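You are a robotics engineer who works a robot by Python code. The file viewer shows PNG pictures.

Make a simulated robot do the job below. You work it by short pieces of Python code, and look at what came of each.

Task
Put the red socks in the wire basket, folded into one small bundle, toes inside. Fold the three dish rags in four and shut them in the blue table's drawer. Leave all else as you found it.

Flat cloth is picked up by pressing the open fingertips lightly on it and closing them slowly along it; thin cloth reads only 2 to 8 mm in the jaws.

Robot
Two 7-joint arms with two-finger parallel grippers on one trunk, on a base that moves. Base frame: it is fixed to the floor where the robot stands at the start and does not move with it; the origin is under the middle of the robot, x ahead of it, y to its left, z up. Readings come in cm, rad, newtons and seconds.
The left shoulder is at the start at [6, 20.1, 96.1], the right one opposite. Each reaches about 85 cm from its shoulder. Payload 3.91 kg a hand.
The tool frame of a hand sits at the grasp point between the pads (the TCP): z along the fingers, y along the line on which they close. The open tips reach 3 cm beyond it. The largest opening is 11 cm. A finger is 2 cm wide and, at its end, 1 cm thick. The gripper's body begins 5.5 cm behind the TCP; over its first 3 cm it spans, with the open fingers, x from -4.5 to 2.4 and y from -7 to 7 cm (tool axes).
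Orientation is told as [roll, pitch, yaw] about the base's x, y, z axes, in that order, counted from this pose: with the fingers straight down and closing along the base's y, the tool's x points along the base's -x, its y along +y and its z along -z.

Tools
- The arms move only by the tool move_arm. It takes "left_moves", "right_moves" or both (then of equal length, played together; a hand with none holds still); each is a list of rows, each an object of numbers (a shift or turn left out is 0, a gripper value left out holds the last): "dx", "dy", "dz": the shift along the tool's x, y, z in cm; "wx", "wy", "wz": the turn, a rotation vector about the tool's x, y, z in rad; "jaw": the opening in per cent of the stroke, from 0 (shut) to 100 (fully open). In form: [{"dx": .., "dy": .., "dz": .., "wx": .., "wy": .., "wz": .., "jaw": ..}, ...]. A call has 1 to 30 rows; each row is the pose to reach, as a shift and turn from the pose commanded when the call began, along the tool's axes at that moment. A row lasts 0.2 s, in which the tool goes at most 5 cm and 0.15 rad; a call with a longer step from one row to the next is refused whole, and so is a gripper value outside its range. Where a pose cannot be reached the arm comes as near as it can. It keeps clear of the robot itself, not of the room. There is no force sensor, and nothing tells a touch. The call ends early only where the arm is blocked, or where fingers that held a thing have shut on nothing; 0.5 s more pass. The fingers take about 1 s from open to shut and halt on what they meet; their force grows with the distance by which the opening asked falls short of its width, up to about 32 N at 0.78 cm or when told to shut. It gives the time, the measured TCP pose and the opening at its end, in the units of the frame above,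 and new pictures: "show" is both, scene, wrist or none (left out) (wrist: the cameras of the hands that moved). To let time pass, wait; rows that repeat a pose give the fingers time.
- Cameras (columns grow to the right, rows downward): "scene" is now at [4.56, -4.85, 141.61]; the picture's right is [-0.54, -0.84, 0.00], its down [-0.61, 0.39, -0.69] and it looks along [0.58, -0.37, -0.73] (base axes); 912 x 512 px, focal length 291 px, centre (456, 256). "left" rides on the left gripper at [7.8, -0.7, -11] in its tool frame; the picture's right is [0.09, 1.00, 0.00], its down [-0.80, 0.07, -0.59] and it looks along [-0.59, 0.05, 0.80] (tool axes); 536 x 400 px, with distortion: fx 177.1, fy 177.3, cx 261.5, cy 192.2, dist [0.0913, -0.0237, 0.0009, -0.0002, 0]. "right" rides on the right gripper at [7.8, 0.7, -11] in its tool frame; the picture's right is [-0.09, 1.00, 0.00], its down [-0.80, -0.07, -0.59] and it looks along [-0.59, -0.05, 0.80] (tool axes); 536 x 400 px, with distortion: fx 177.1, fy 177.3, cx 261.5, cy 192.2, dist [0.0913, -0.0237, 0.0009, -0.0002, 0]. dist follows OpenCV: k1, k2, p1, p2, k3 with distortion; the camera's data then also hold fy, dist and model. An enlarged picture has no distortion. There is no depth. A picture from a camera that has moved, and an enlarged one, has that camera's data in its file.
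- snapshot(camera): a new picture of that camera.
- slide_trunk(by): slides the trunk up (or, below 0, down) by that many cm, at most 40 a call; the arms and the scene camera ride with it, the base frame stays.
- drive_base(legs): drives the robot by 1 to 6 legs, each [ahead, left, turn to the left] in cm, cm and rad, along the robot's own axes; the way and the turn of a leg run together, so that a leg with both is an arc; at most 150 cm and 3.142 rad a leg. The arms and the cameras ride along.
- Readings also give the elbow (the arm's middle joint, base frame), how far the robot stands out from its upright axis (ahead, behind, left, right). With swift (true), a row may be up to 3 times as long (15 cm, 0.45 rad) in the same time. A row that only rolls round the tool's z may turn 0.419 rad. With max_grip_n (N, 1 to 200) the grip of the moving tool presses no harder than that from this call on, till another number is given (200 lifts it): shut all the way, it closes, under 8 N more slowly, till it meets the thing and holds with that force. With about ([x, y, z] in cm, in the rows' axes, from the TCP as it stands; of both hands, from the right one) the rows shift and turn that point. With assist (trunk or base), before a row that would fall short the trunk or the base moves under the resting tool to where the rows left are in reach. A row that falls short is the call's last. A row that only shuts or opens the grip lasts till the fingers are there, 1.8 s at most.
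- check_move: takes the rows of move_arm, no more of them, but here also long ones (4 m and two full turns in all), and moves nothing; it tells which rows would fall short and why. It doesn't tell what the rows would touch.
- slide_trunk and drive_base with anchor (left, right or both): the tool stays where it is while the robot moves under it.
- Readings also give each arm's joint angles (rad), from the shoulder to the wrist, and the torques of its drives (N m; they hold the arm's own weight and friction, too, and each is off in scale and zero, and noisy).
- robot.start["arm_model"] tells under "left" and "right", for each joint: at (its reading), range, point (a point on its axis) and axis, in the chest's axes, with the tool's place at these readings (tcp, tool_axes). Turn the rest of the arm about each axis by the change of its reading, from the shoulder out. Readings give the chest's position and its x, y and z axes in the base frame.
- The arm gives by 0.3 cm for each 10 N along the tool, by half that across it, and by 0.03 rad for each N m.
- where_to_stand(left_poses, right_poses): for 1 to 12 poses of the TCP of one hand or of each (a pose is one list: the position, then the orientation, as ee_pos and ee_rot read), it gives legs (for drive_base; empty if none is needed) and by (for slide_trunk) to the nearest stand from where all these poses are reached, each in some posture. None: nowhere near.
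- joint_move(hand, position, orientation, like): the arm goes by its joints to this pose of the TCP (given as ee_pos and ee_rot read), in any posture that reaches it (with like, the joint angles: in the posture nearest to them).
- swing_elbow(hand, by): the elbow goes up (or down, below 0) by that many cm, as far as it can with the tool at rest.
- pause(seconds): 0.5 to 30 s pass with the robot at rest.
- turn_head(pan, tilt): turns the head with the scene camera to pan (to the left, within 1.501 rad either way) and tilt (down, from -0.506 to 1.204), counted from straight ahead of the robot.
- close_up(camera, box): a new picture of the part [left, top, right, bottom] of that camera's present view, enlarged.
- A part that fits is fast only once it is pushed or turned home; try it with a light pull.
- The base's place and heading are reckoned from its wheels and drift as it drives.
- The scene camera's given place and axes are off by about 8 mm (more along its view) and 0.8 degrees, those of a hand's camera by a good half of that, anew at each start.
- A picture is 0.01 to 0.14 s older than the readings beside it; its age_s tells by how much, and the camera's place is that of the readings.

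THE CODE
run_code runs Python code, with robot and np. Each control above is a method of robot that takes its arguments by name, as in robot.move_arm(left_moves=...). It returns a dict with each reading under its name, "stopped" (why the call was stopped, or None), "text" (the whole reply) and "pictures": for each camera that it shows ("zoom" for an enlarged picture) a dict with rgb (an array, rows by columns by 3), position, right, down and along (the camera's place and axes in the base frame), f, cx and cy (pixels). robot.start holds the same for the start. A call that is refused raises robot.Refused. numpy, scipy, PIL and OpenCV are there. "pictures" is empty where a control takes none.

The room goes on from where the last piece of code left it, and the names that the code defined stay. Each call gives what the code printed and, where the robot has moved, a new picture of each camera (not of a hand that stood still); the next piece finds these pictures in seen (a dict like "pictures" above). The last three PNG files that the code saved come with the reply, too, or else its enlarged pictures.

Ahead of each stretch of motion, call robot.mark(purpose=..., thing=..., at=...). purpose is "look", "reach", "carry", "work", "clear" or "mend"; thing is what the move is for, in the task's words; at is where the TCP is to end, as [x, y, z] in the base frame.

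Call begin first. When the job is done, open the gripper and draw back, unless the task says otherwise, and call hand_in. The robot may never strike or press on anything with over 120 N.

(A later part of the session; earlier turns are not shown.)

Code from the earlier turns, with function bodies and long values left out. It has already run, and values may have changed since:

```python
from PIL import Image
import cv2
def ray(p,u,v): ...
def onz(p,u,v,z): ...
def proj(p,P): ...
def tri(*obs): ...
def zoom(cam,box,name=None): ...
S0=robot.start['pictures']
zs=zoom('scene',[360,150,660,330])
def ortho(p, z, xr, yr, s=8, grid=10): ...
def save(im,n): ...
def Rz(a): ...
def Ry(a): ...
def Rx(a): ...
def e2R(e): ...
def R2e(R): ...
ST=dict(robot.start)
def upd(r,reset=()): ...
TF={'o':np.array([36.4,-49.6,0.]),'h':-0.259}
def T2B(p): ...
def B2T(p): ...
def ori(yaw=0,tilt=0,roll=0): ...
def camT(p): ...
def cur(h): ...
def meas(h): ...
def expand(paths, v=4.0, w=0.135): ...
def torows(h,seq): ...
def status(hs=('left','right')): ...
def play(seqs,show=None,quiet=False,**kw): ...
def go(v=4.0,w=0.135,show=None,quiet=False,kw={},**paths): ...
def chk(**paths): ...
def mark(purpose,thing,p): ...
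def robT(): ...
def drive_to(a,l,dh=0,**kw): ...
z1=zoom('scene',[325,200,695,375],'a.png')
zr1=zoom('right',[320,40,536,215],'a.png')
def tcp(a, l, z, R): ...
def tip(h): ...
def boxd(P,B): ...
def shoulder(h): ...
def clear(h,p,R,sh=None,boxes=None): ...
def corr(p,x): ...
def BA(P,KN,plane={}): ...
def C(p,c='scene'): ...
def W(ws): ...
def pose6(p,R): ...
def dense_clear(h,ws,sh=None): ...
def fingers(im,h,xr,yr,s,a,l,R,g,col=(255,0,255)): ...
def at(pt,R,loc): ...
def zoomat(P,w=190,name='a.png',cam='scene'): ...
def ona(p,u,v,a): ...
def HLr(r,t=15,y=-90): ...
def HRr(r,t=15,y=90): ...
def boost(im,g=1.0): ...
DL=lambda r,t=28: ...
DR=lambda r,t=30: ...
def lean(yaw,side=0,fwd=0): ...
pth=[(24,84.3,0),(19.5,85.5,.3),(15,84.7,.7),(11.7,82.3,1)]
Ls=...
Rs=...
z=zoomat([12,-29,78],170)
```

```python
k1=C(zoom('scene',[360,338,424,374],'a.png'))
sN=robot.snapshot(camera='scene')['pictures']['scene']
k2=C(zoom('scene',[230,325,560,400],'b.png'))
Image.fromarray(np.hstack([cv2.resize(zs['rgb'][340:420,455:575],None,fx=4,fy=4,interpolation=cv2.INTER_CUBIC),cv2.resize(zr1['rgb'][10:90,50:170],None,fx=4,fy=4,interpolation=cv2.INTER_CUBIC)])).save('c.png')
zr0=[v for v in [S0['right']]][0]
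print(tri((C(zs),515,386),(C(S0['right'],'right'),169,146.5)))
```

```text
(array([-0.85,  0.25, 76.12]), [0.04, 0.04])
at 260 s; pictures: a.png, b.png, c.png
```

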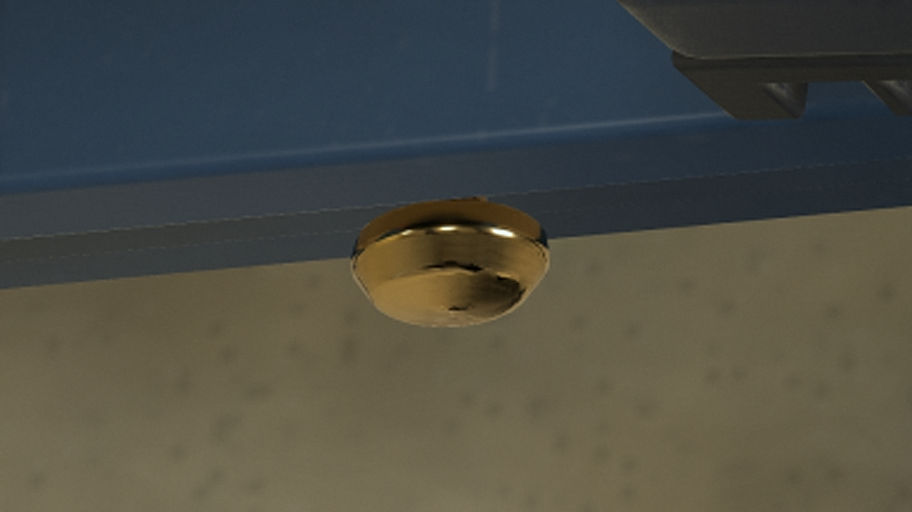

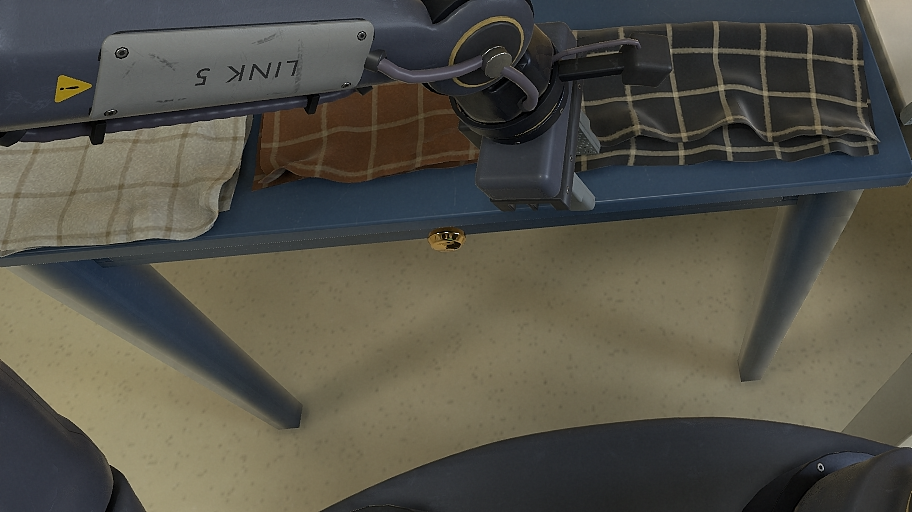

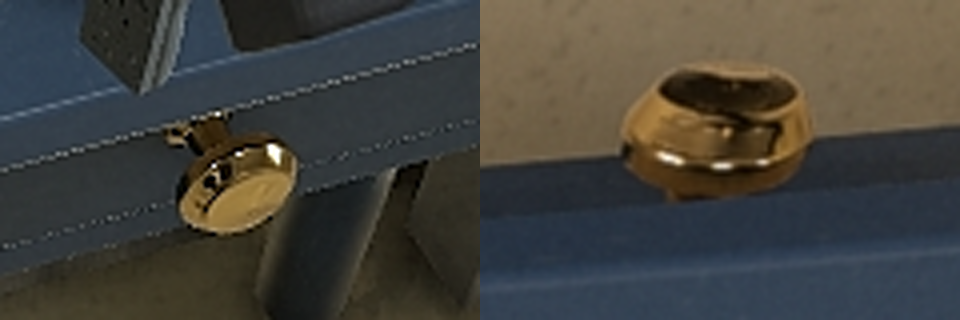

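```python
K,e=tri((k1,450,262),(C(z1),454,411)); print('knob',K,e)
print(tri((k1,450,262),(C(z1),454,411),(C(zr1,'right'),108,44)), tri((k1,450,262),(C(zs),514,385)))
print('width',onz(k1,351,268,K[2]),onz(k1,550,255,K[2]))
print('face',tri((k1,453,297),(C(z1),456,416)))
for a in (3,4):
    print(a,'apron bottom',ona(k2,600,221,a),'drawer ends',ona(k2,112,262,a),ona(k2,792,201,a))
print('lip bottom',ona(k1,600,186,1.5),ona(k1,600,125,1.7))
c=np.array(ST['chest position']);print(B2T(c))
l=C(seen['left'],'left'); r_=C(seen['right'],'right')
print('chest front',tri((l,364,190),(r_,118,98)))
```

```text
knob [ 3.24 -2.86 69.79] [0.07, 0.07]
(array([ 3.03, -2.81, 70.25]), [0.16, 0.08, 0.09]) (array([ 3.19, -2.91, 70.04]), [0.01, 0.01])
width [ 3.38 -1.11 69.79] [ 3.26 -4.63 69.79]
face (array([ 2.63, -2.95, 69.8 ]), [0.02, 0.02])
3 apron bottom [  3.   -16.99  71.19] drawer ends [ 3.   25.44 72.63] [  3.   -34.75  71.43]
4 apron bottom [  4.   -17.    68.89] drawer ends [ 4.   26.82 70.38] [  4.   -35.33  69.15]
lip bottom [ 1.5  -6.54 76.38] [ 1.7  -6.8  78.22]
[-32.76 -16.28  96.04]
chest front (array([ 22.15, -39.3 , 146.52]), [2.4, 2.4])
at 260 s; pictures: none, as the robot has not moved
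```

```python
mark('reach',"blue table's drawer",[2,-2.9,71])
drive_to(-59,-3)
r=upd(robot.turn_head(pan=0.0,tilt=0.95))
status()
zt=C(zoom('scene',[280,95,640,300],'a.png'))
save(ortho(zt,78,(-5,47),(-48,44),10,5),'b.png')
k3=zoomat([3,-3,70],70,'c.png')
```

```text
None (array([-58.85,  -2.58]), 0.009000000000000008)
left T [-26.19  -1.57  89.14] err [-0.09  0.05  0.03] rot err 0.000 gap 3.16 elb [-40.26  26.58 126.  ] q [-0.131, 0.394, 0.548, 2.122, 2.688, -0.744, -0.77] tq [-2.79, -8.17, 2.8, -4.74, 0.13, 0.13, 0.02]
right T [-26.06 -29.21  89.09] err [-0.07  0.04  0.04] rot err 0.002 gap 3.19 elb [-52.17 -35.03 127.6 ] q [0.764, 0.023, 0.52, 2.155, -0.11, 0.895, 1.204] tq [-2.06, -8.33, 2.09, -4.5, 0.13, 0.07, 0.01]
at 264 s; pictures: scene, right, left, a.png, b.png, c.png
```

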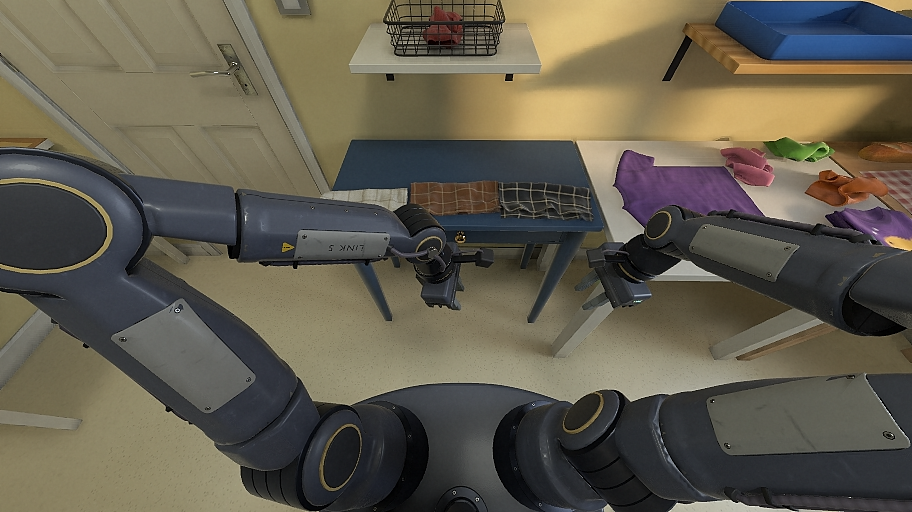

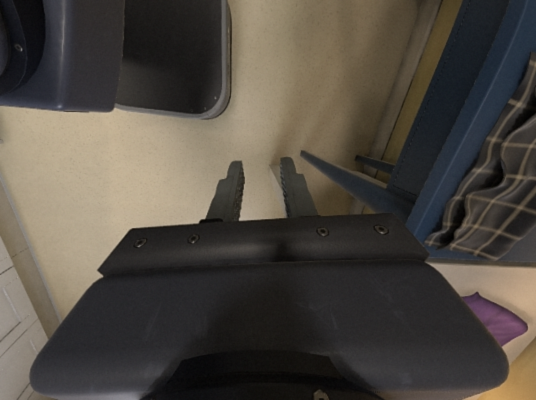

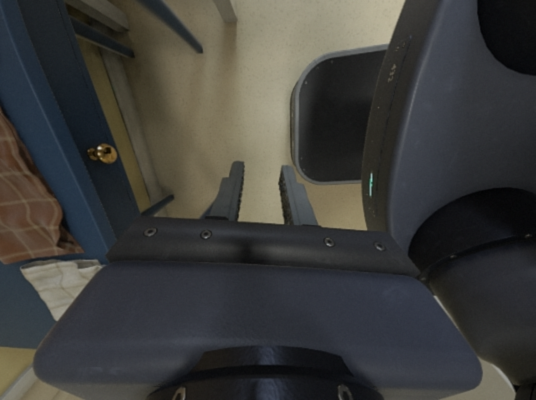

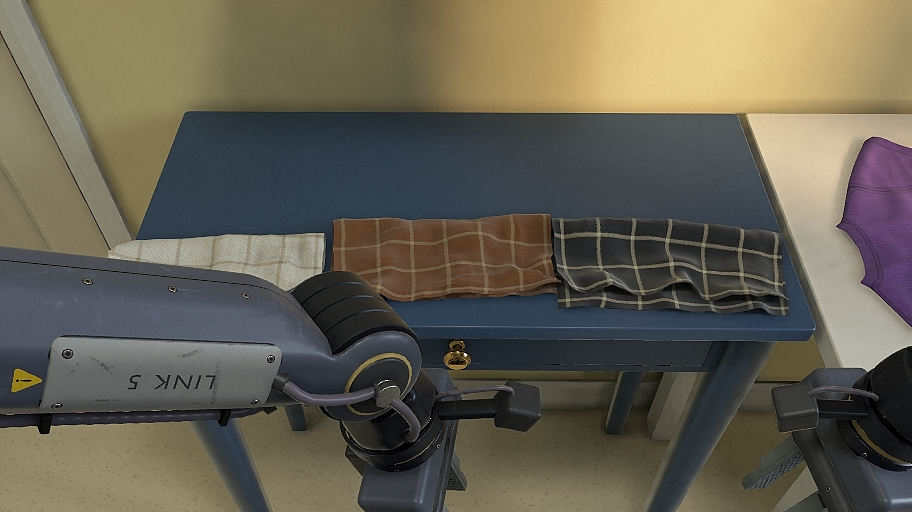

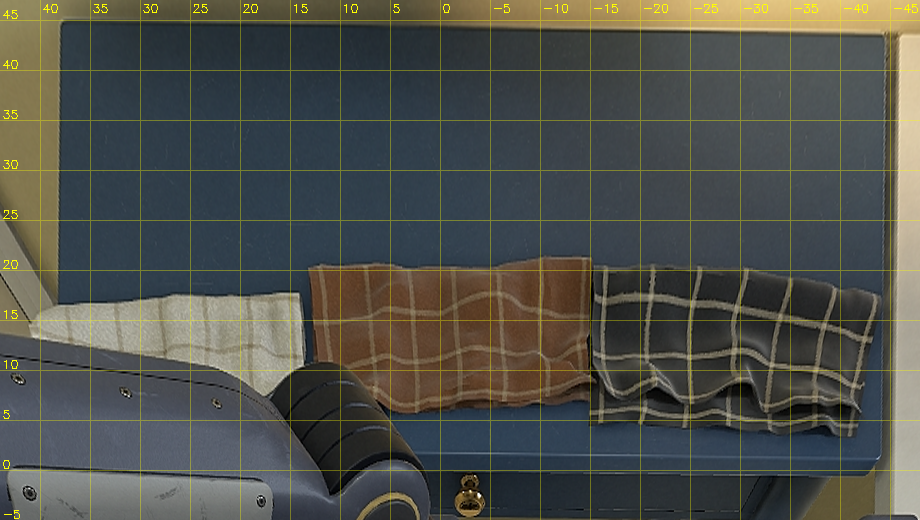

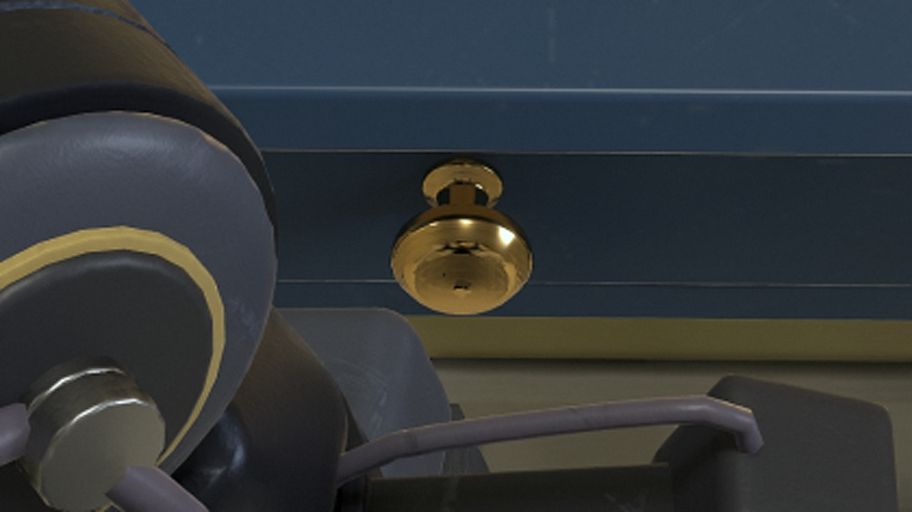

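```python
kl=C(zoom('left',[70,125,140,180],'a.png'),'left')
ctr=T2B([10,-3,0]); TF['h']-=0.011; TF['o']=ctr-Rz(TF['h'])@np.array([10,-3,0.])
k3=zoomat([3,-3,70],70,'c.png'); kl=C(zoom('left',[70,125,140,180]),'left')
s=robot.snapshot(camera='left')['pictures']['left']
print(tri((k3,462,261),(C(s,'left'),107,153.5)),tri((k3,463,184),(C(s,'left'),93,153.5)))
print('chest front',onz(C(robot.snapshot(camera='scene')['pictures']['scene']),456,383,82))
RK=ori(8,62)
K=np.array([3.2,-2.9,69.9]); pk=K+1.6*RK[:,2]-3*RK[:,2]
Lr=[(-22,12,88,ori(40,10),40),(-14,24,89,ori(0,15),70)]
ws=[(tcp(-20,-20,84,ori(-40,30)),ori(-40,30),50),(pk-9*RK[:,2],RK,60),(pk,RK,60),(pk+[-22,0,0],RK,0)]
print(pk); chk(right=ws); chk(left=W(Lr))
```

```text
(array([ 3.08, -2.98, 70.06]), [0.15, 0.15]) (array([ 5.76, -3.02, 69.83]), [0.09, 0.09])
chest front [-41.73  -2.61  82.  ]
[ 1.98 -3.07 70.56]
right hand would fall short: row 4, 5, 6, 7, 8, 9 (row 4: the arm would meet the other arm; short by 8.2 cm and 0.332 rad; the last pose is in reach with the trunk moved by -5.0 cm; with assist the robot looks for a place from which the rows are in reach)
every row is in reach
at 264 s; pictures: scene, a.png, c.png
```

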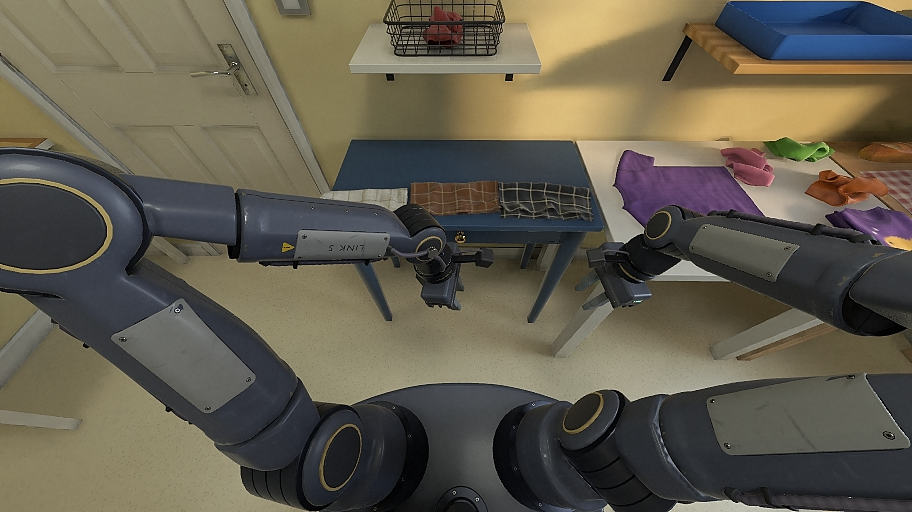

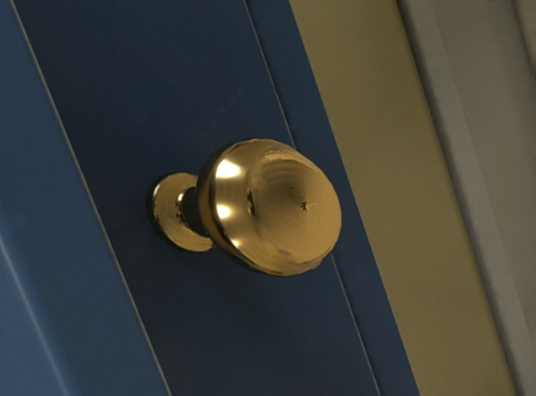

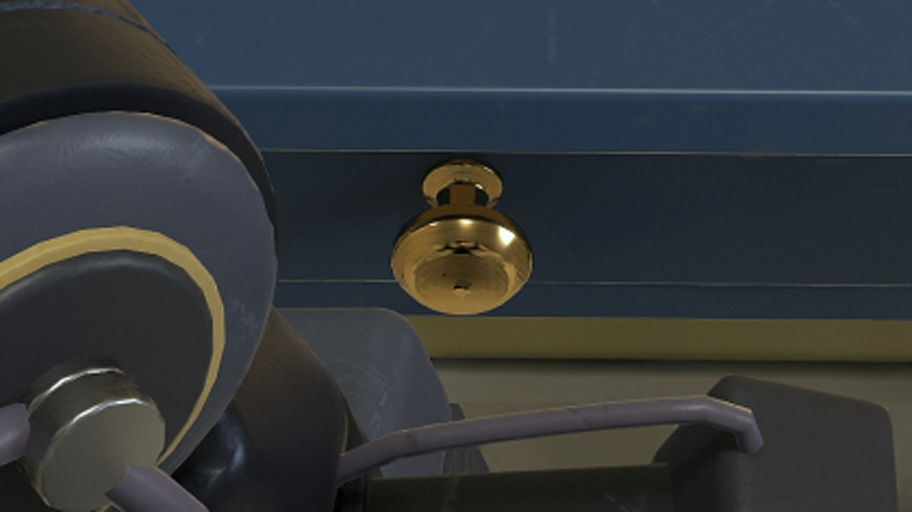

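```python
K=np.array([3.15,-3.0,70.0]); RK=ori(0,62); RK2=ori(0,38)
kp=lambda R,da=0: K+[da,0,0]+(1.6-3)*R[:,2]
wr=[(tcp(-19,-24,84,ori(-50,25)),ori(-50,25),45),(tcp(-11,-12,78,ori(-15,48)),ori(-15,48),55),(kp(RK)-6*RK[:,2],RK,60)]
wl=W([(-22,12,88,ori(45,5),40),(-16,23,89,ori(10,12),60),(-12,28,89,ori(0,18),70)])
chk(left=wl+[None,None,None],right=wr+[(kp(RK),RK,60),(kp(RK,-8),RK,0),(kp(RK2,-22),RK2,0)])
```

```text
every row is in reach
at 264 s; pictures: scene
```

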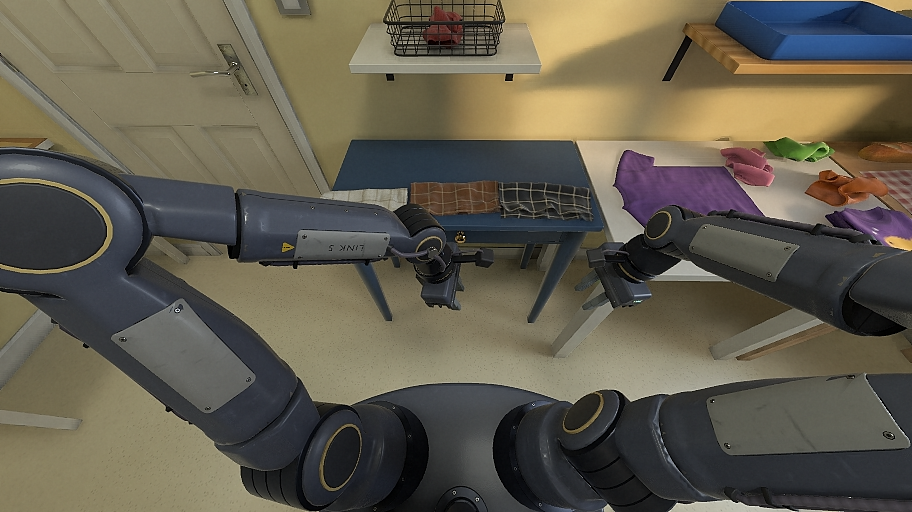

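```python
mark('reach',"blue table's drawer",kp(RK))
go(v=4.5,left=wl,right=wr)
zr=C(zoom('right',[170,70,360,215]),'right'); im=zr['rgb'].copy()
cv2.circle(im,tuple(proj(zr,K)[0].astype(int)),4,(0,255,0),1); save(im,'a.png')
```

```text
t 268.3
left T [-12.97  27.97  92.14] err [-0.04 -0.03  0.01] rot err 0.004 gap 7.67 elb [-47.18  32.29 125.4 ] q [0.611, 0.234, 0.557, 1.859, 2.541, -0.81, -2.943] tq [-3.17, -10.17, 2.84, -5.04, -0.08, 0.12, 0.02]
right T [-3.38 -3.03 73.59] err [ 0.01 -0.03  0.12] rot err 0.005 gap 6.59 elb [-21.19 -21.53 108.4 ] q [-0.18, 1.239, 0.291, 1.845, -2.559, 1.203, 2.449] tq [-5.18, -16.9, 3.46, -1.41, -0.86, 0.82, -0.02]
at 268 s; pictures: scene, right, left, a.png
```

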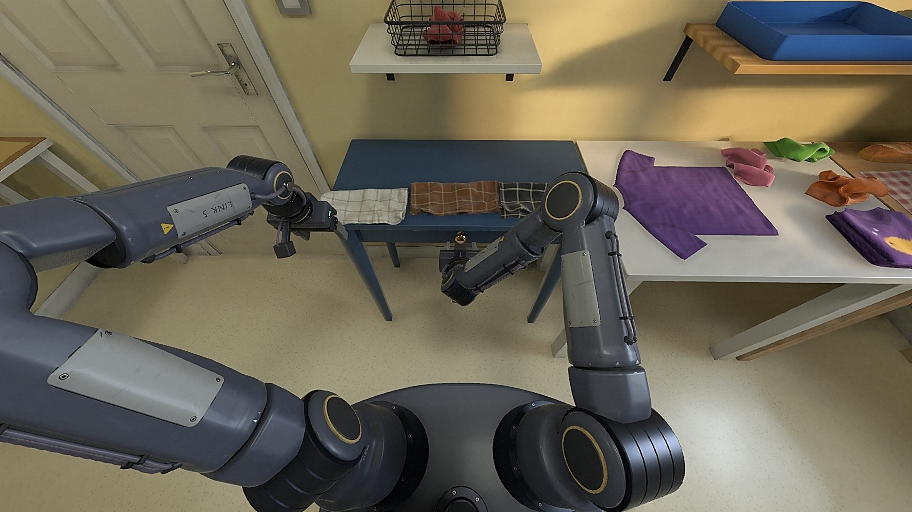

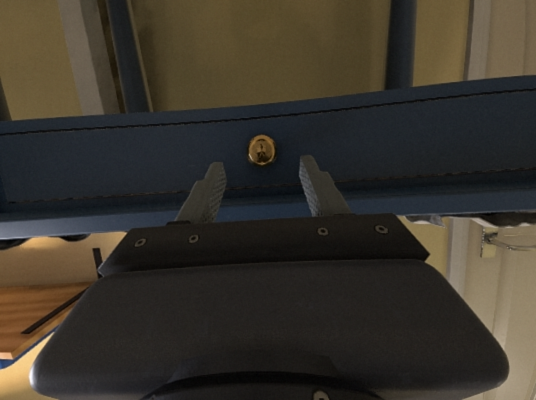

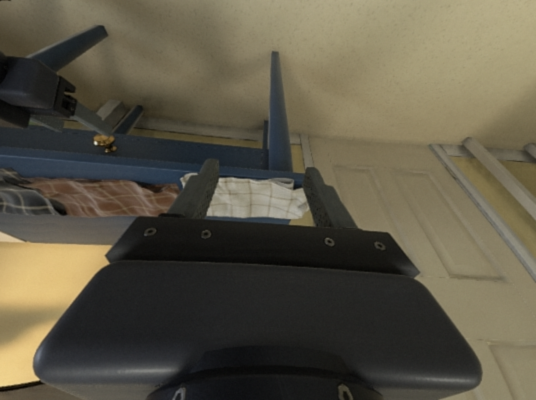

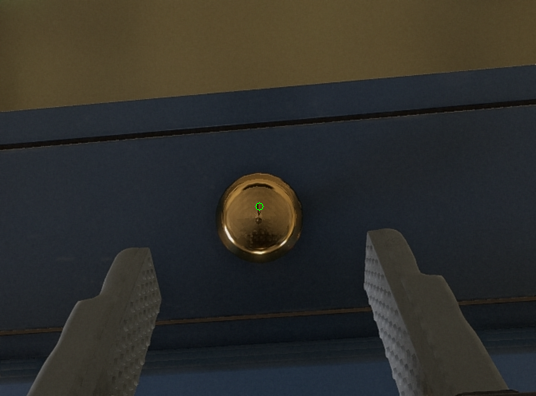

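```python
K=np.array([3.1,-3.0,70.3])
go(v=2.5,right=[(kp(RK),RK,50),(kp(RK),RK,0,1)])
mark('work',"blue table's drawer",kp(RK2,-22))
go(v=1.8,right=[(kp(RK,-7),RK,0)])
z=zoomat([0,-3,72],260,'a.png')
```

```text
t 270.2
right T [ 1.94 -3.02 71.02] err [ 0.07 -0.02  0.06] rot err 0.003 gap 3.43 elb [-20.24 -21.58 105.6 ] q [-0.143, 1.319, 0.264, 1.639, -2.599, 1.072, 2.402] tq [-5.62, -18.08, 3.65, -1.86, -0.69, 0.93, -0.04]
t 271.4
right T [-5.09 -3.05 71.02] err [ 0.04 -0.05  0.06] rot err 0.005 gap 3.43 elb [-20.43 -20.9  106.1 ] q [-0.168, 1.312, 0.286, 1.862, -2.613, 1.274, 2.503] tq [-6.07, -16.17, 4.12, -0.69, -0.76, 0.89, -0.08]
at 271 s; pictures: scene, right, a.png
```

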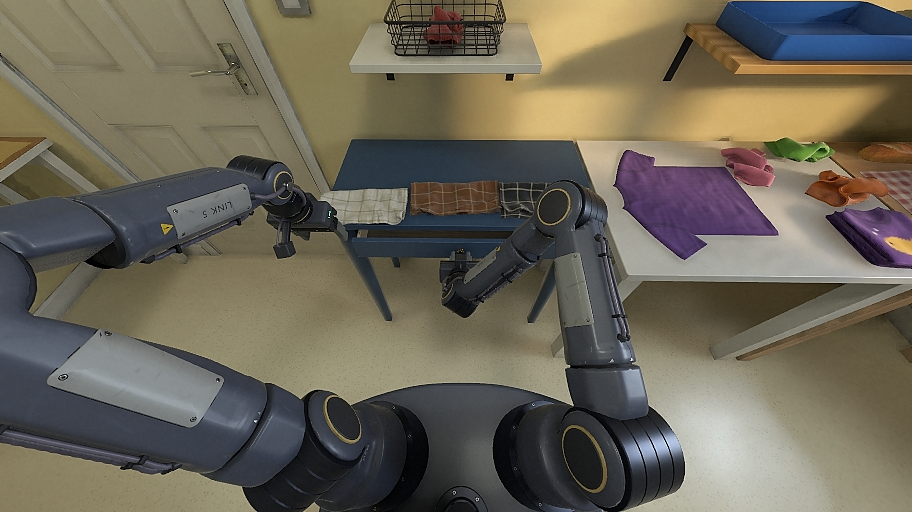

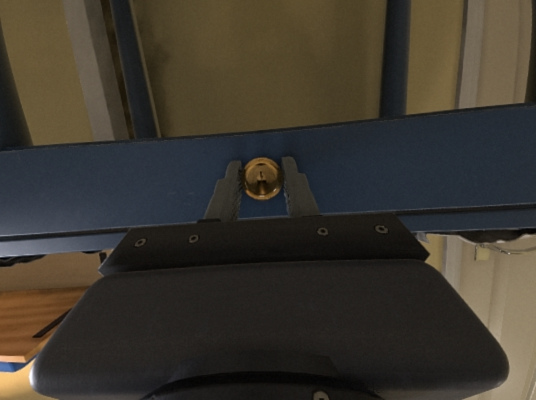

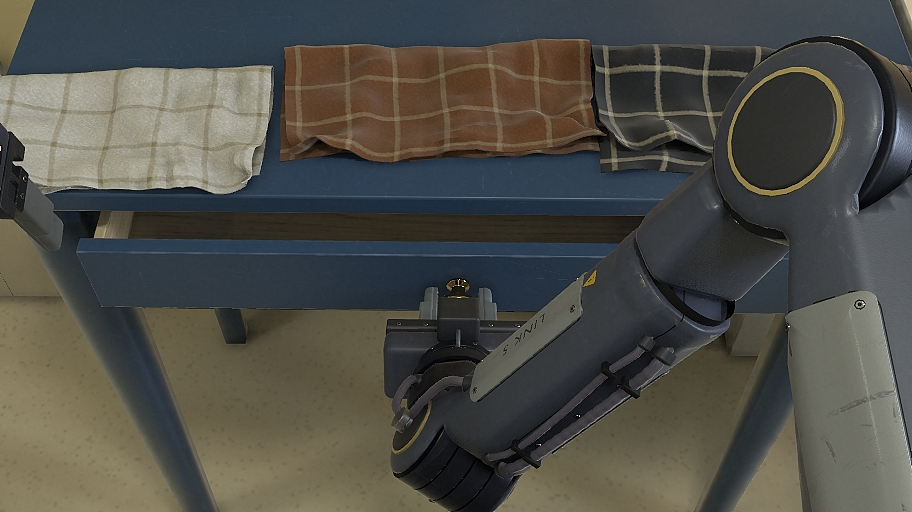

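```python
go(v=2.2,right=[(kp(ori(0,46),-17),ori(0,46),0)])
for d,t in((-19.5,42),(-22,38)):
    e=meas('right')[0]-cur('right')[0]
    if abs(e[0])>0.3 or ST['right_finger_gap']<3.1: print('resistance',e); break
    go(v=1.3,right=[(kp(ori(0,t),d),ori(0,t),0)])
z=zoomat([-8,-3,70],330,'a.png')
zl=zoom('left',[0,0,400,240],'b.png')
```

```text
t 272.8
right T [-14.89  -3.09  71.27] err [ 0.02 -0.09 -0.  ] rot err 0.006 gap 3.43 elb [-21.42 -21.8  109.1 ] q [-0.18, 1.215, 0.417, 2.103, -2.34, 1.239, 2.461] tq [-5.72, -14.63, 4.96, -0.03, -0.69, 0.54, -0.06]
t 273.6
right T [-17.23  -3.1   71.33] err [ 0.11 -0.1  -0.01] rot err 0.015 gap 3.43 elb [-21.64 -21.76 109.5 ] q [-0.185, 1.203, 0.449, 2.149, -2.276, 1.236, 2.461] tq [-5.44, -14.19, 4.97, 0.87, -0.38, 0.08, -0.12]
t 274.4
right T [-19.64  -3.11  71.38] err [ 0.12 -0.11 -0.02] rot err 0.009 gap 3.43 elb [-21.81 -21.91 110.  ] q [-0.188, 1.187, 0.485, 2.189, -2.196, 1.215, 2.445] tq [-5.87, -13.62, 5.82, 0.51, -0.88, -0.24, -0.17]
at 274 s; pictures: scene, right, a.png, b.png
```

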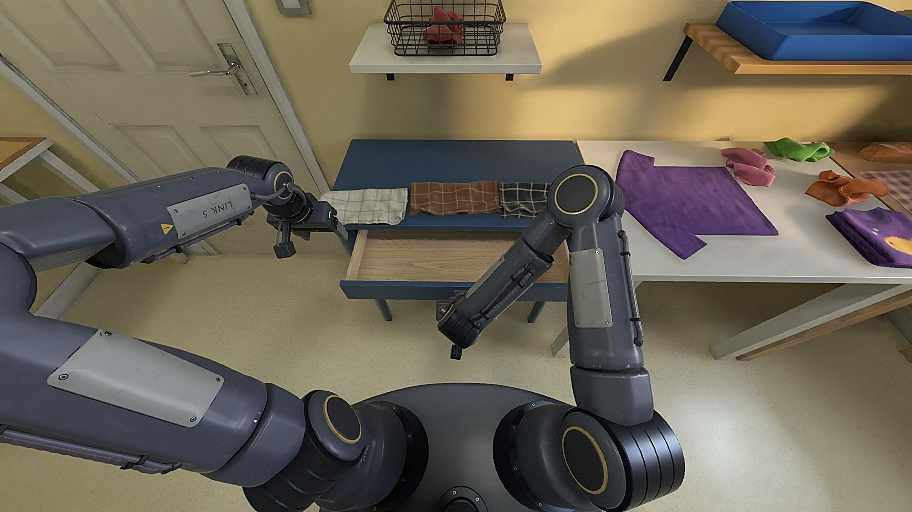

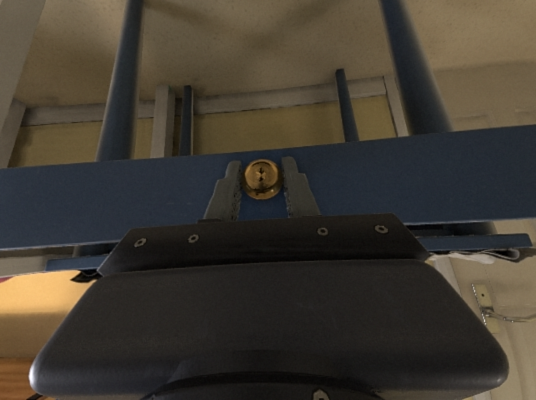

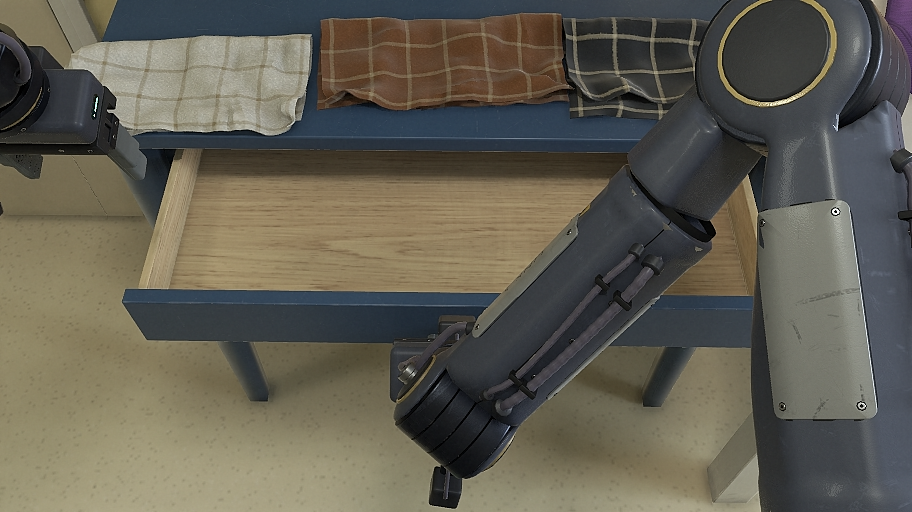

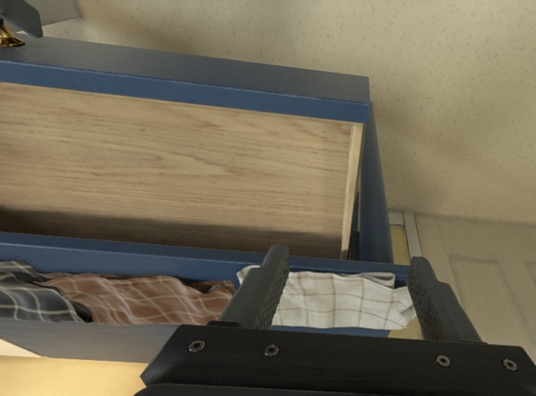

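```python
zl=C(zl,'left')
print('front top outer L',tri((z,124,303),(zl,370,102)),'inner L',tri((z,126,289),(zl,369,122)),'side top inner',tri((z,152,289),(zl,354,122)),'bottom L',tri((z,146,340),(zl,369,76)))
for zz in (66.5,67,67.5): print(zz,onz(z,170,289,zz),onz(z,201,151,zz),onz(z,745,294,zz))
R33=ori(0,33)
chk(right=[(kp(R33,-25),R33,0)])
go(v=1.0,right=[(kp(ori(0,35.5),-23.5),ori(0,35.5),0)])
if abs((meas('right')[0]-cur('right')[0])[0])<0.3: go(v=1.0,right=[(kp(R33,-25),R33,0)])
z=zoomat([-8,-3,70],330,'a.png')
```

```text
front top outer L (array([-16.1 ,  28.98,  73.77]), [0.07, 0.07]) inner L (array([-14.59,  29.12,  73.87]), [0.07, 0.07]) side top inner (array([-13.39,  27.7 ,  71.5 ]), [0.29, 0.29]) bottom L (array([-16.18,  29.1 ,  66.35]), [0.0, 0.0])
66.5 [-10.11  27.87  66.5 ] [ 9.44 28.32 66.5 ] [ -9.98 -33.84  66.5 ]
67 [-10.41  27.66  67.  ] [ 9.02 28.11 67.  ] [-10.28 -33.64  67.  ]
67.5 [-10.71  27.46  67.5 ] [ 8.59 27.9  67.5 ] [-10.58 -33.43  67.5 ]
every row is in reach
t 275.1
right T [-21.04  -3.11  71.41] err [ 0.17 -0.11 -0.03] rot err 0.015 gap 3.43 elb [-21.93 -21.84 110.2 ] q [-0.195, 1.182, 0.506, 2.211, -2.154, 1.211, 2.445] tq [-6.33, -12.43, 5.81, 1.12, -0.53, -0.32, 0.0]
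t 276.0
right T [-21.4   -3.11  71.45] err [ 1.27 -0.11 -0.02] rot err 0.031 gap 3.43 elb [-22.   -21.96 110.4 ] q [-0.192, 1.173, 0.52, 2.217, -2.121, 1.197, 2.426] tq [-8.69, -4.72, 7.85, 10.29, 2.73, -3.42, 0.25]
at 276 s; pictures: scene, right, a.png
```

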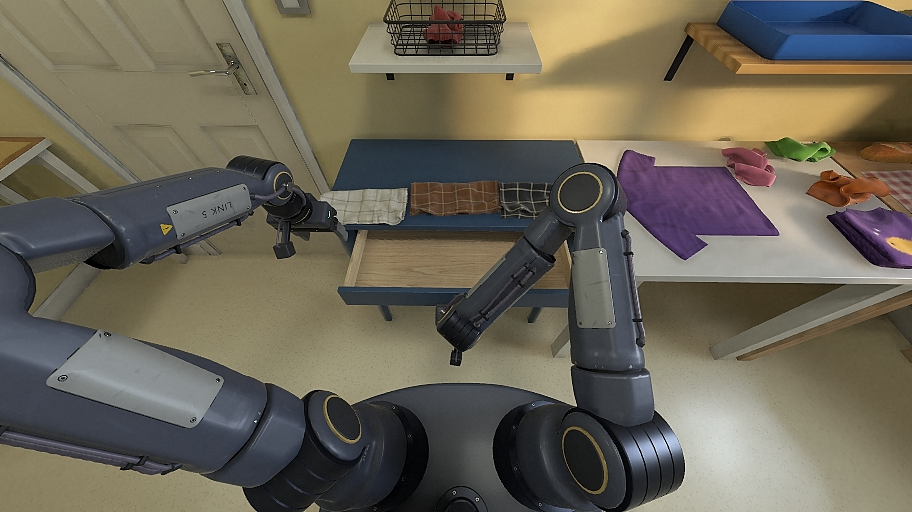

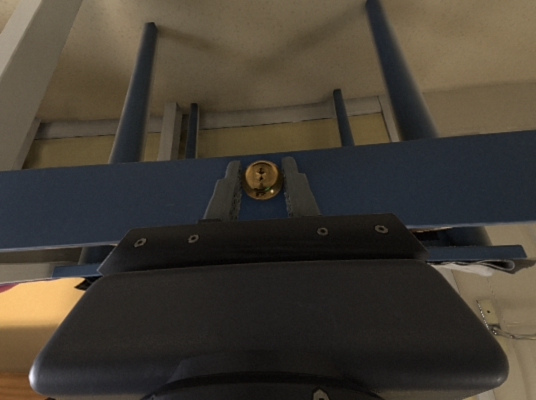

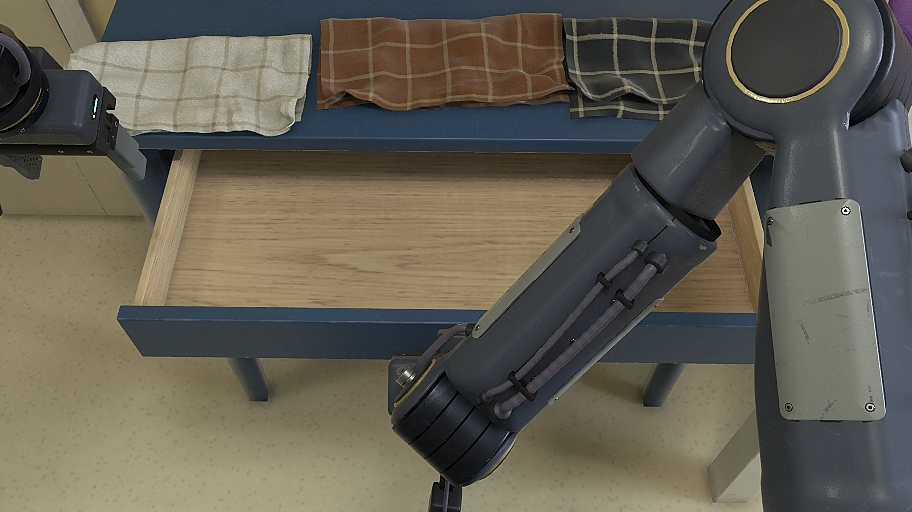

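```python
R34=ori(0,34)
mark('clear',"blue table's drawer",tcp(-8,-22,86,ori(-5,10)))
go(v=3,right=[(kp(R34,-23.6),R34,0,1),(kp(R34,-23.6),R34,55,3),(kp(R34,-23.6)-4.5*R34[:,2],R34,60),(tcp(-20,-8,82,ori(0,22)),ori(0,22),75),(tcp(-7,-24,86,ori(-5,10)),ori(-5,10),88)])
mark('reach','dish rags',tcp(2,-24,86,ori(-5,10)))
drive_to(-50,-3)
zt=zoomat([0,-3,75],400,'a.png')
save(ortho(zt,78.5,(-3,25),(-48,44),11,5),'b.png')
```

```text
t 280.6
right T [ -7.58 -23.98  89.17] err [-0.06 -0.02  0.06] rot err 0.003 gap 9.72 elb [-34.97 -41.84 118.5 ] q [0.513, 0.627, 0.866, 1.681, -0.976, 1.152, 0.787] tq [-4.5, -15.07, 4.5, -3.93, -0.38, -0.14, 0.03]
None (array([-49.93,  -3.44]), -0.0030000000000000027)
at 282 s; pictures: scene, right, left, a.png, b.png
```

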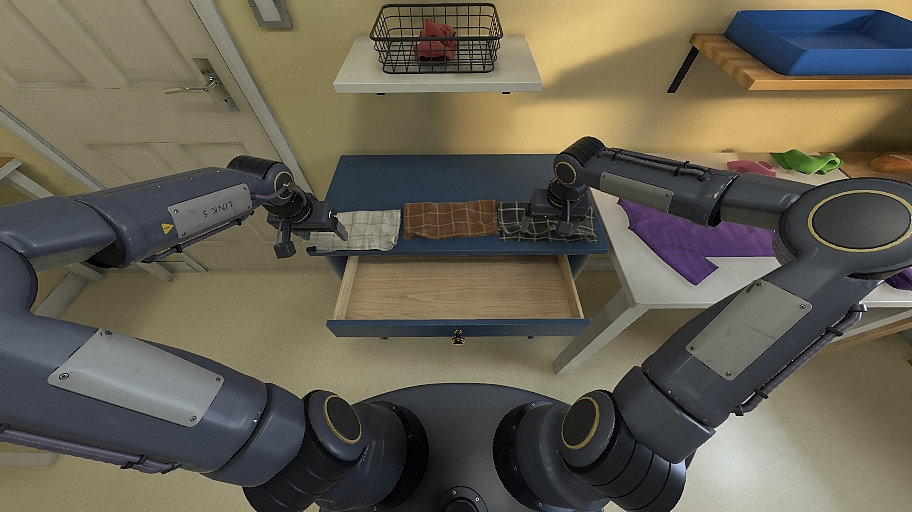

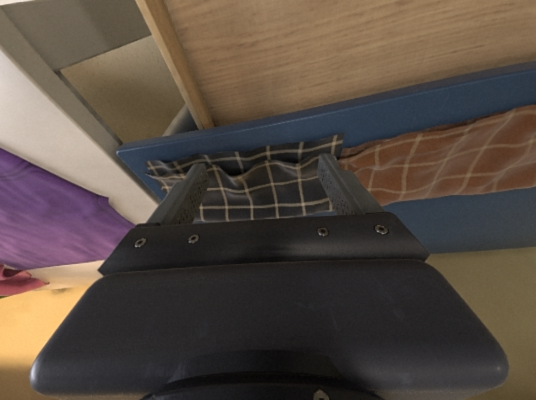

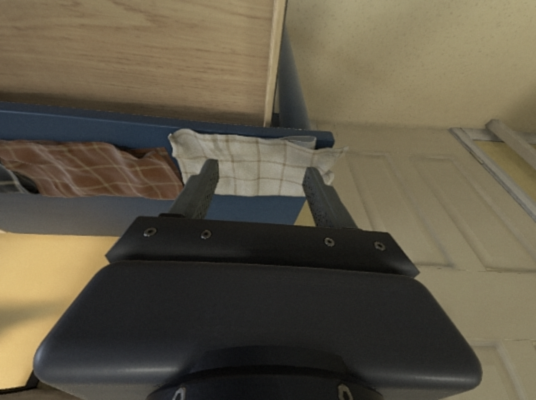

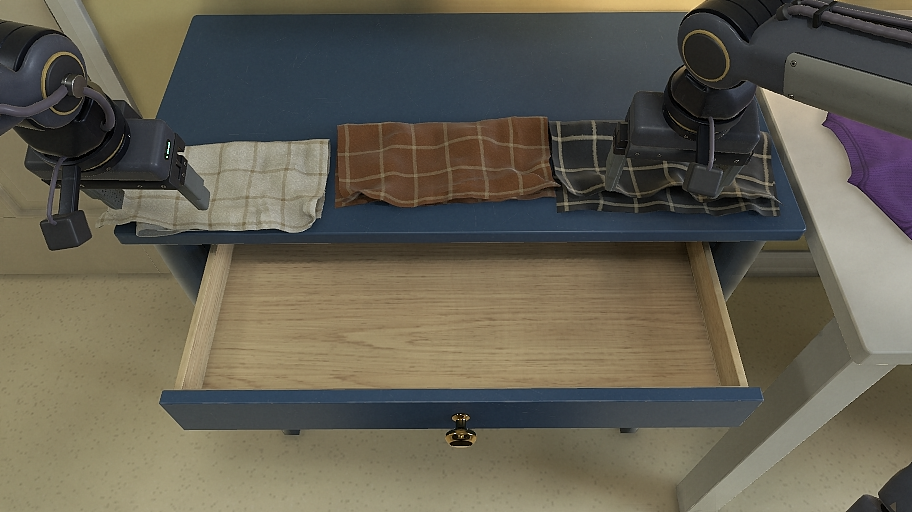

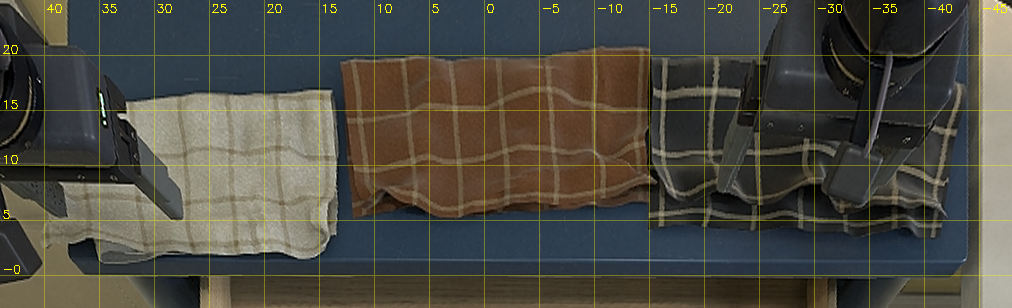

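```python
status()
r=robot.snapshot(camera='scene')
print(r['text'][:1500])
from PIL import Image
Image.fromarray(r['pictures']['scene']['rgb']).save('s0.png')
```

```text
left T [-3.4  27.13 92.15] err [0. 0. 0.] rot err 0.000 gap 7.67 elb [-37.5   32.17 125.4 ] q [0.611, 0.234, 0.555, 1.859, 2.541, -0.81, -2.941] tq [-2.94, -11.04, 2.87, -5.23, 0.06, 0.1, -0.02]
right T [  0.95 -24.87  89.16] err [0. 0. 0.] rot err 0.000 gap 9.72 elb [-26.91 -42.1  118.5 ] q [0.513, 0.625, 0.866, 1.682, -0.977, 1.15, 0.789] tq [-4.56, -15.2, 4.88, -3.91, -0.23, -0.04, -0.02]
taken
at 282 s; pictures: s0.png
```

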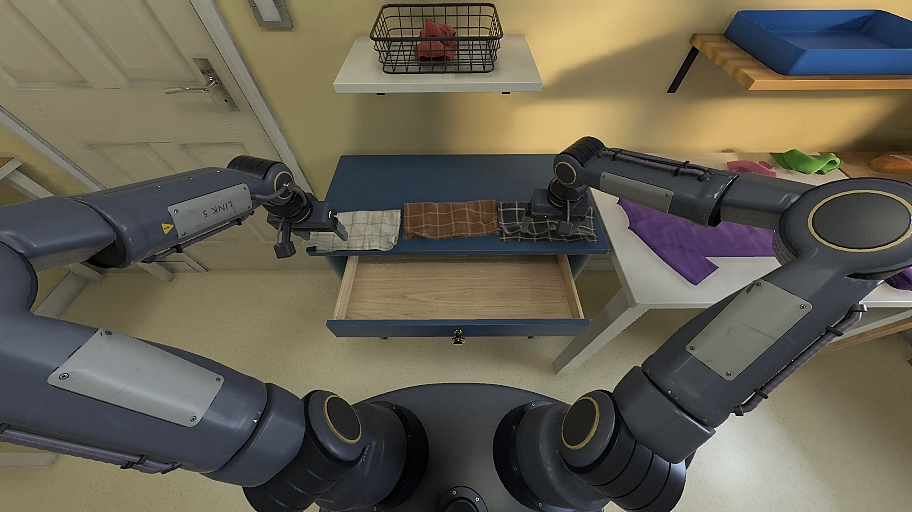

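```python
c=zoomat([5,0,78],330,'a.png')
save(boost(ortho(c,78.2,(-22,30),(-50,48),10),0.7),'b.png')
w=robot.snapshot(camera='right')['pictures']['right']
cw=C(w,'right')
save(boost(ortho(cw,78.2,(-5,28),(-50,-8),20,5),0.6),'c.png')
```

```text
at 282 s; pictures: a.png, b.png, c.png
```

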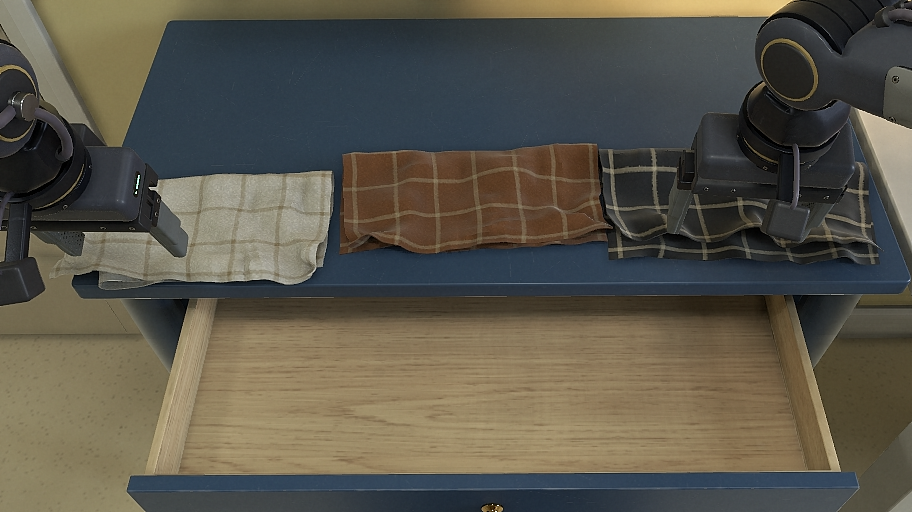

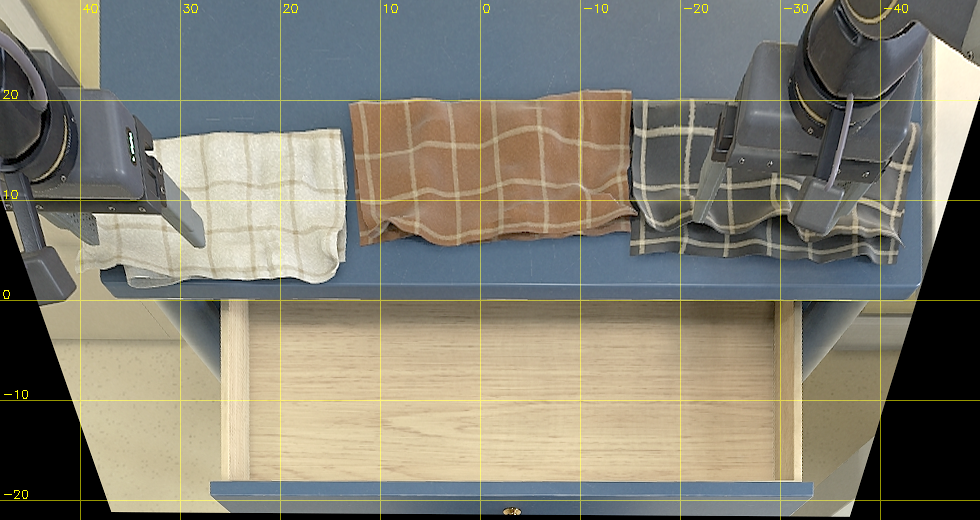

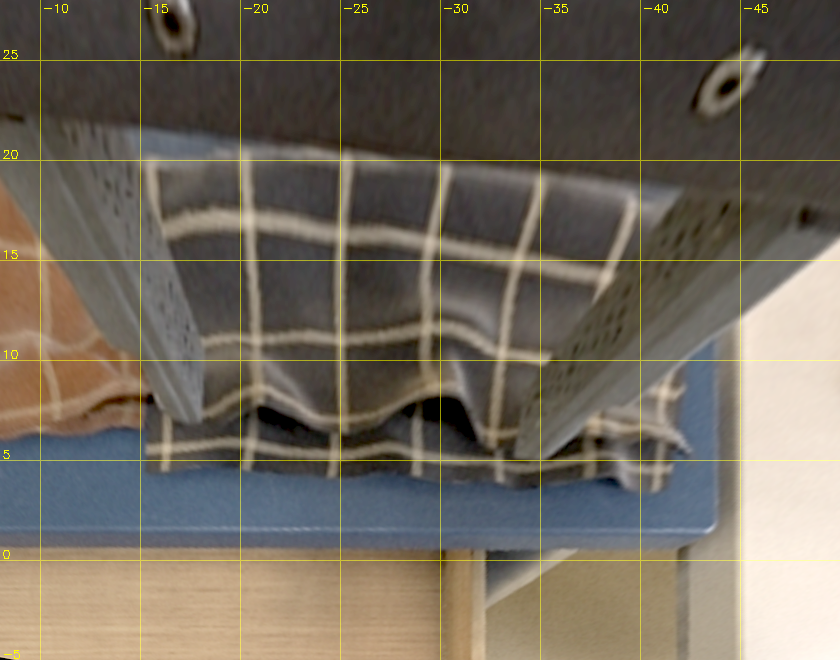

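```python
Rp=ori(-5,6)
ws=[(12.5,-29.25,81,Rp,88),(12.5,-29.25,77.9,Rp,88)]
print(dense_clear('right',ws))
Rl=ori(0,3,-45)
full=ws+[(12.5,-29.25,84,Rp,0),(8,-29.25,90,Rp,0),(-7.5,-29.5,90,ori(0,3,-10),0),(-7.5,-29,78.5,ori(0,3,-30),0),(-7.5,-15.7,68.8,Rl,0),(-7.5,-8,77,Rl,0)]
print(dense_clear('right',full))
chk(right=W(full))
# brown with right
Rb=ori(3,6)
fb=[(12.8,-1.4,81,Rb,88),(12.8,-1.4,77.9,Rb,88),(8,-2,90,Rb,0),(-7.5,-12,90,ori(0,3,-10),0),(-7.5,-14,78.5,ori(0,3,-30),0),(-7.5,-0.7,68.8,Rl,0),(-7.5,7,77,Rl,0)]
print(dense_clear('right',fb)); chk(right=W(fb))
print(dense_clear('left',fb)); chk(left=W(fb))
Rw=ori(0,6)
fw=[(9.5,27.3,81,Rw,88),(9.5,27.3,77.9,Rw,88),(8,27,90,Rw,0),(-7.5,3,90,ori(0,3,-10),0),(-7.5,1,78.5,ori(0,3,-30),0),(-7.5,14.3,68.8,Rl,0),(-7.5,22,77,Rl,0)]
print(dense_clear('left',fw)); chk(left=W(fw))
```

```text
(np.float64(55.0), 7.3)
(np.float64(55.5), 6.3)
every row is in reach
(np.float64(59.3), 4.6)
right hand would fall short: row 12 (row 12: the arm would meet the other arm; short by 4.3 cm and 0.0 rad; the last pose is in reach with the trunk moved by 5.0 cm; with assist the robot looks for a place from which the rows are in reach)
(np.float64(57.9), 4.6)
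every row is in reach
(np.float64(53.4), 7.9)
every row is in reach
at 282 s; pictures: scene
```

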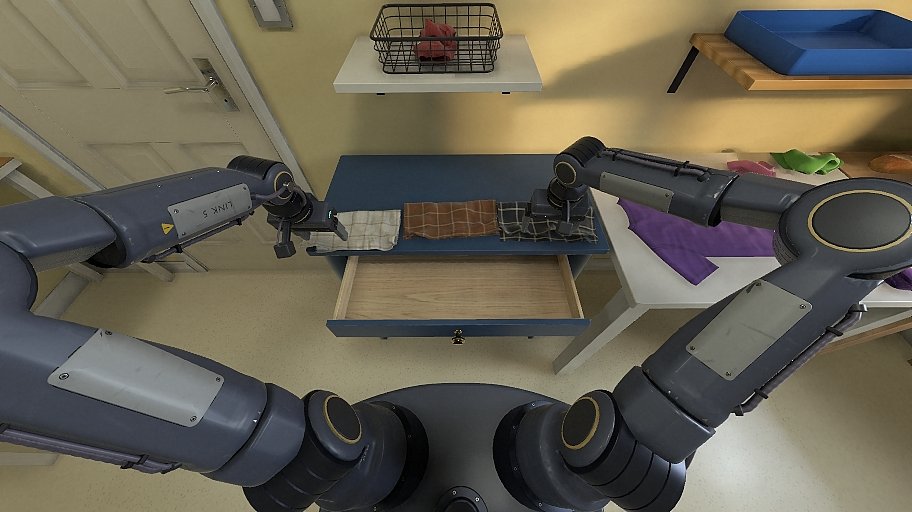

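```python
mark('reach','dark dish rag',tcp(12.5,-29.25,77.9,Rp))
go(right=W([(10.5,-28.5,83,Rp,88),(12.5,-29.25,80.5,Rp,88),(12.5,-29.25,77.92,Rp,88,2),(12.5,-29.25,77.92,Rp,88,1)]))
go(right=W([(12.5,-29.25,77.92,Rp,0,12),(12.5,-29.25,77.92,Rp,0,2)]))
c=zoomat([12,-29,79],170,'a.png')
zoom('right',[130,120,400,320],'b.png')
```

```text
t 283.6
right T [ 12.2  -29.19  81.23] err [0.01 0.03 0.23] rot err 0.004 gap 9.72 elb [-18.13 -40.81 109.1 ] q [0.422, 1.004, 0.744, 1.157, -1.056, 1.236, 0.506] tq [-5.56, -16.36, 3.45, -1.89, 0.04, -0.03, 0.09]
t 288.7
right T [ 12.22 -29.12  81.23] err [0.03 0.1  0.23] rot err 0.005 gap 0.35 elb [-18.06 -40.69 109.  ] q [0.417, 1.007, 0.742, 1.148, -1.049, 1.243, 0.496] tq [-4.72, -16.96, 3.4, -2.74, -0.38, 0.16, 0.0]
at 289 s; pictures: scene, right, a.png, b.png
```

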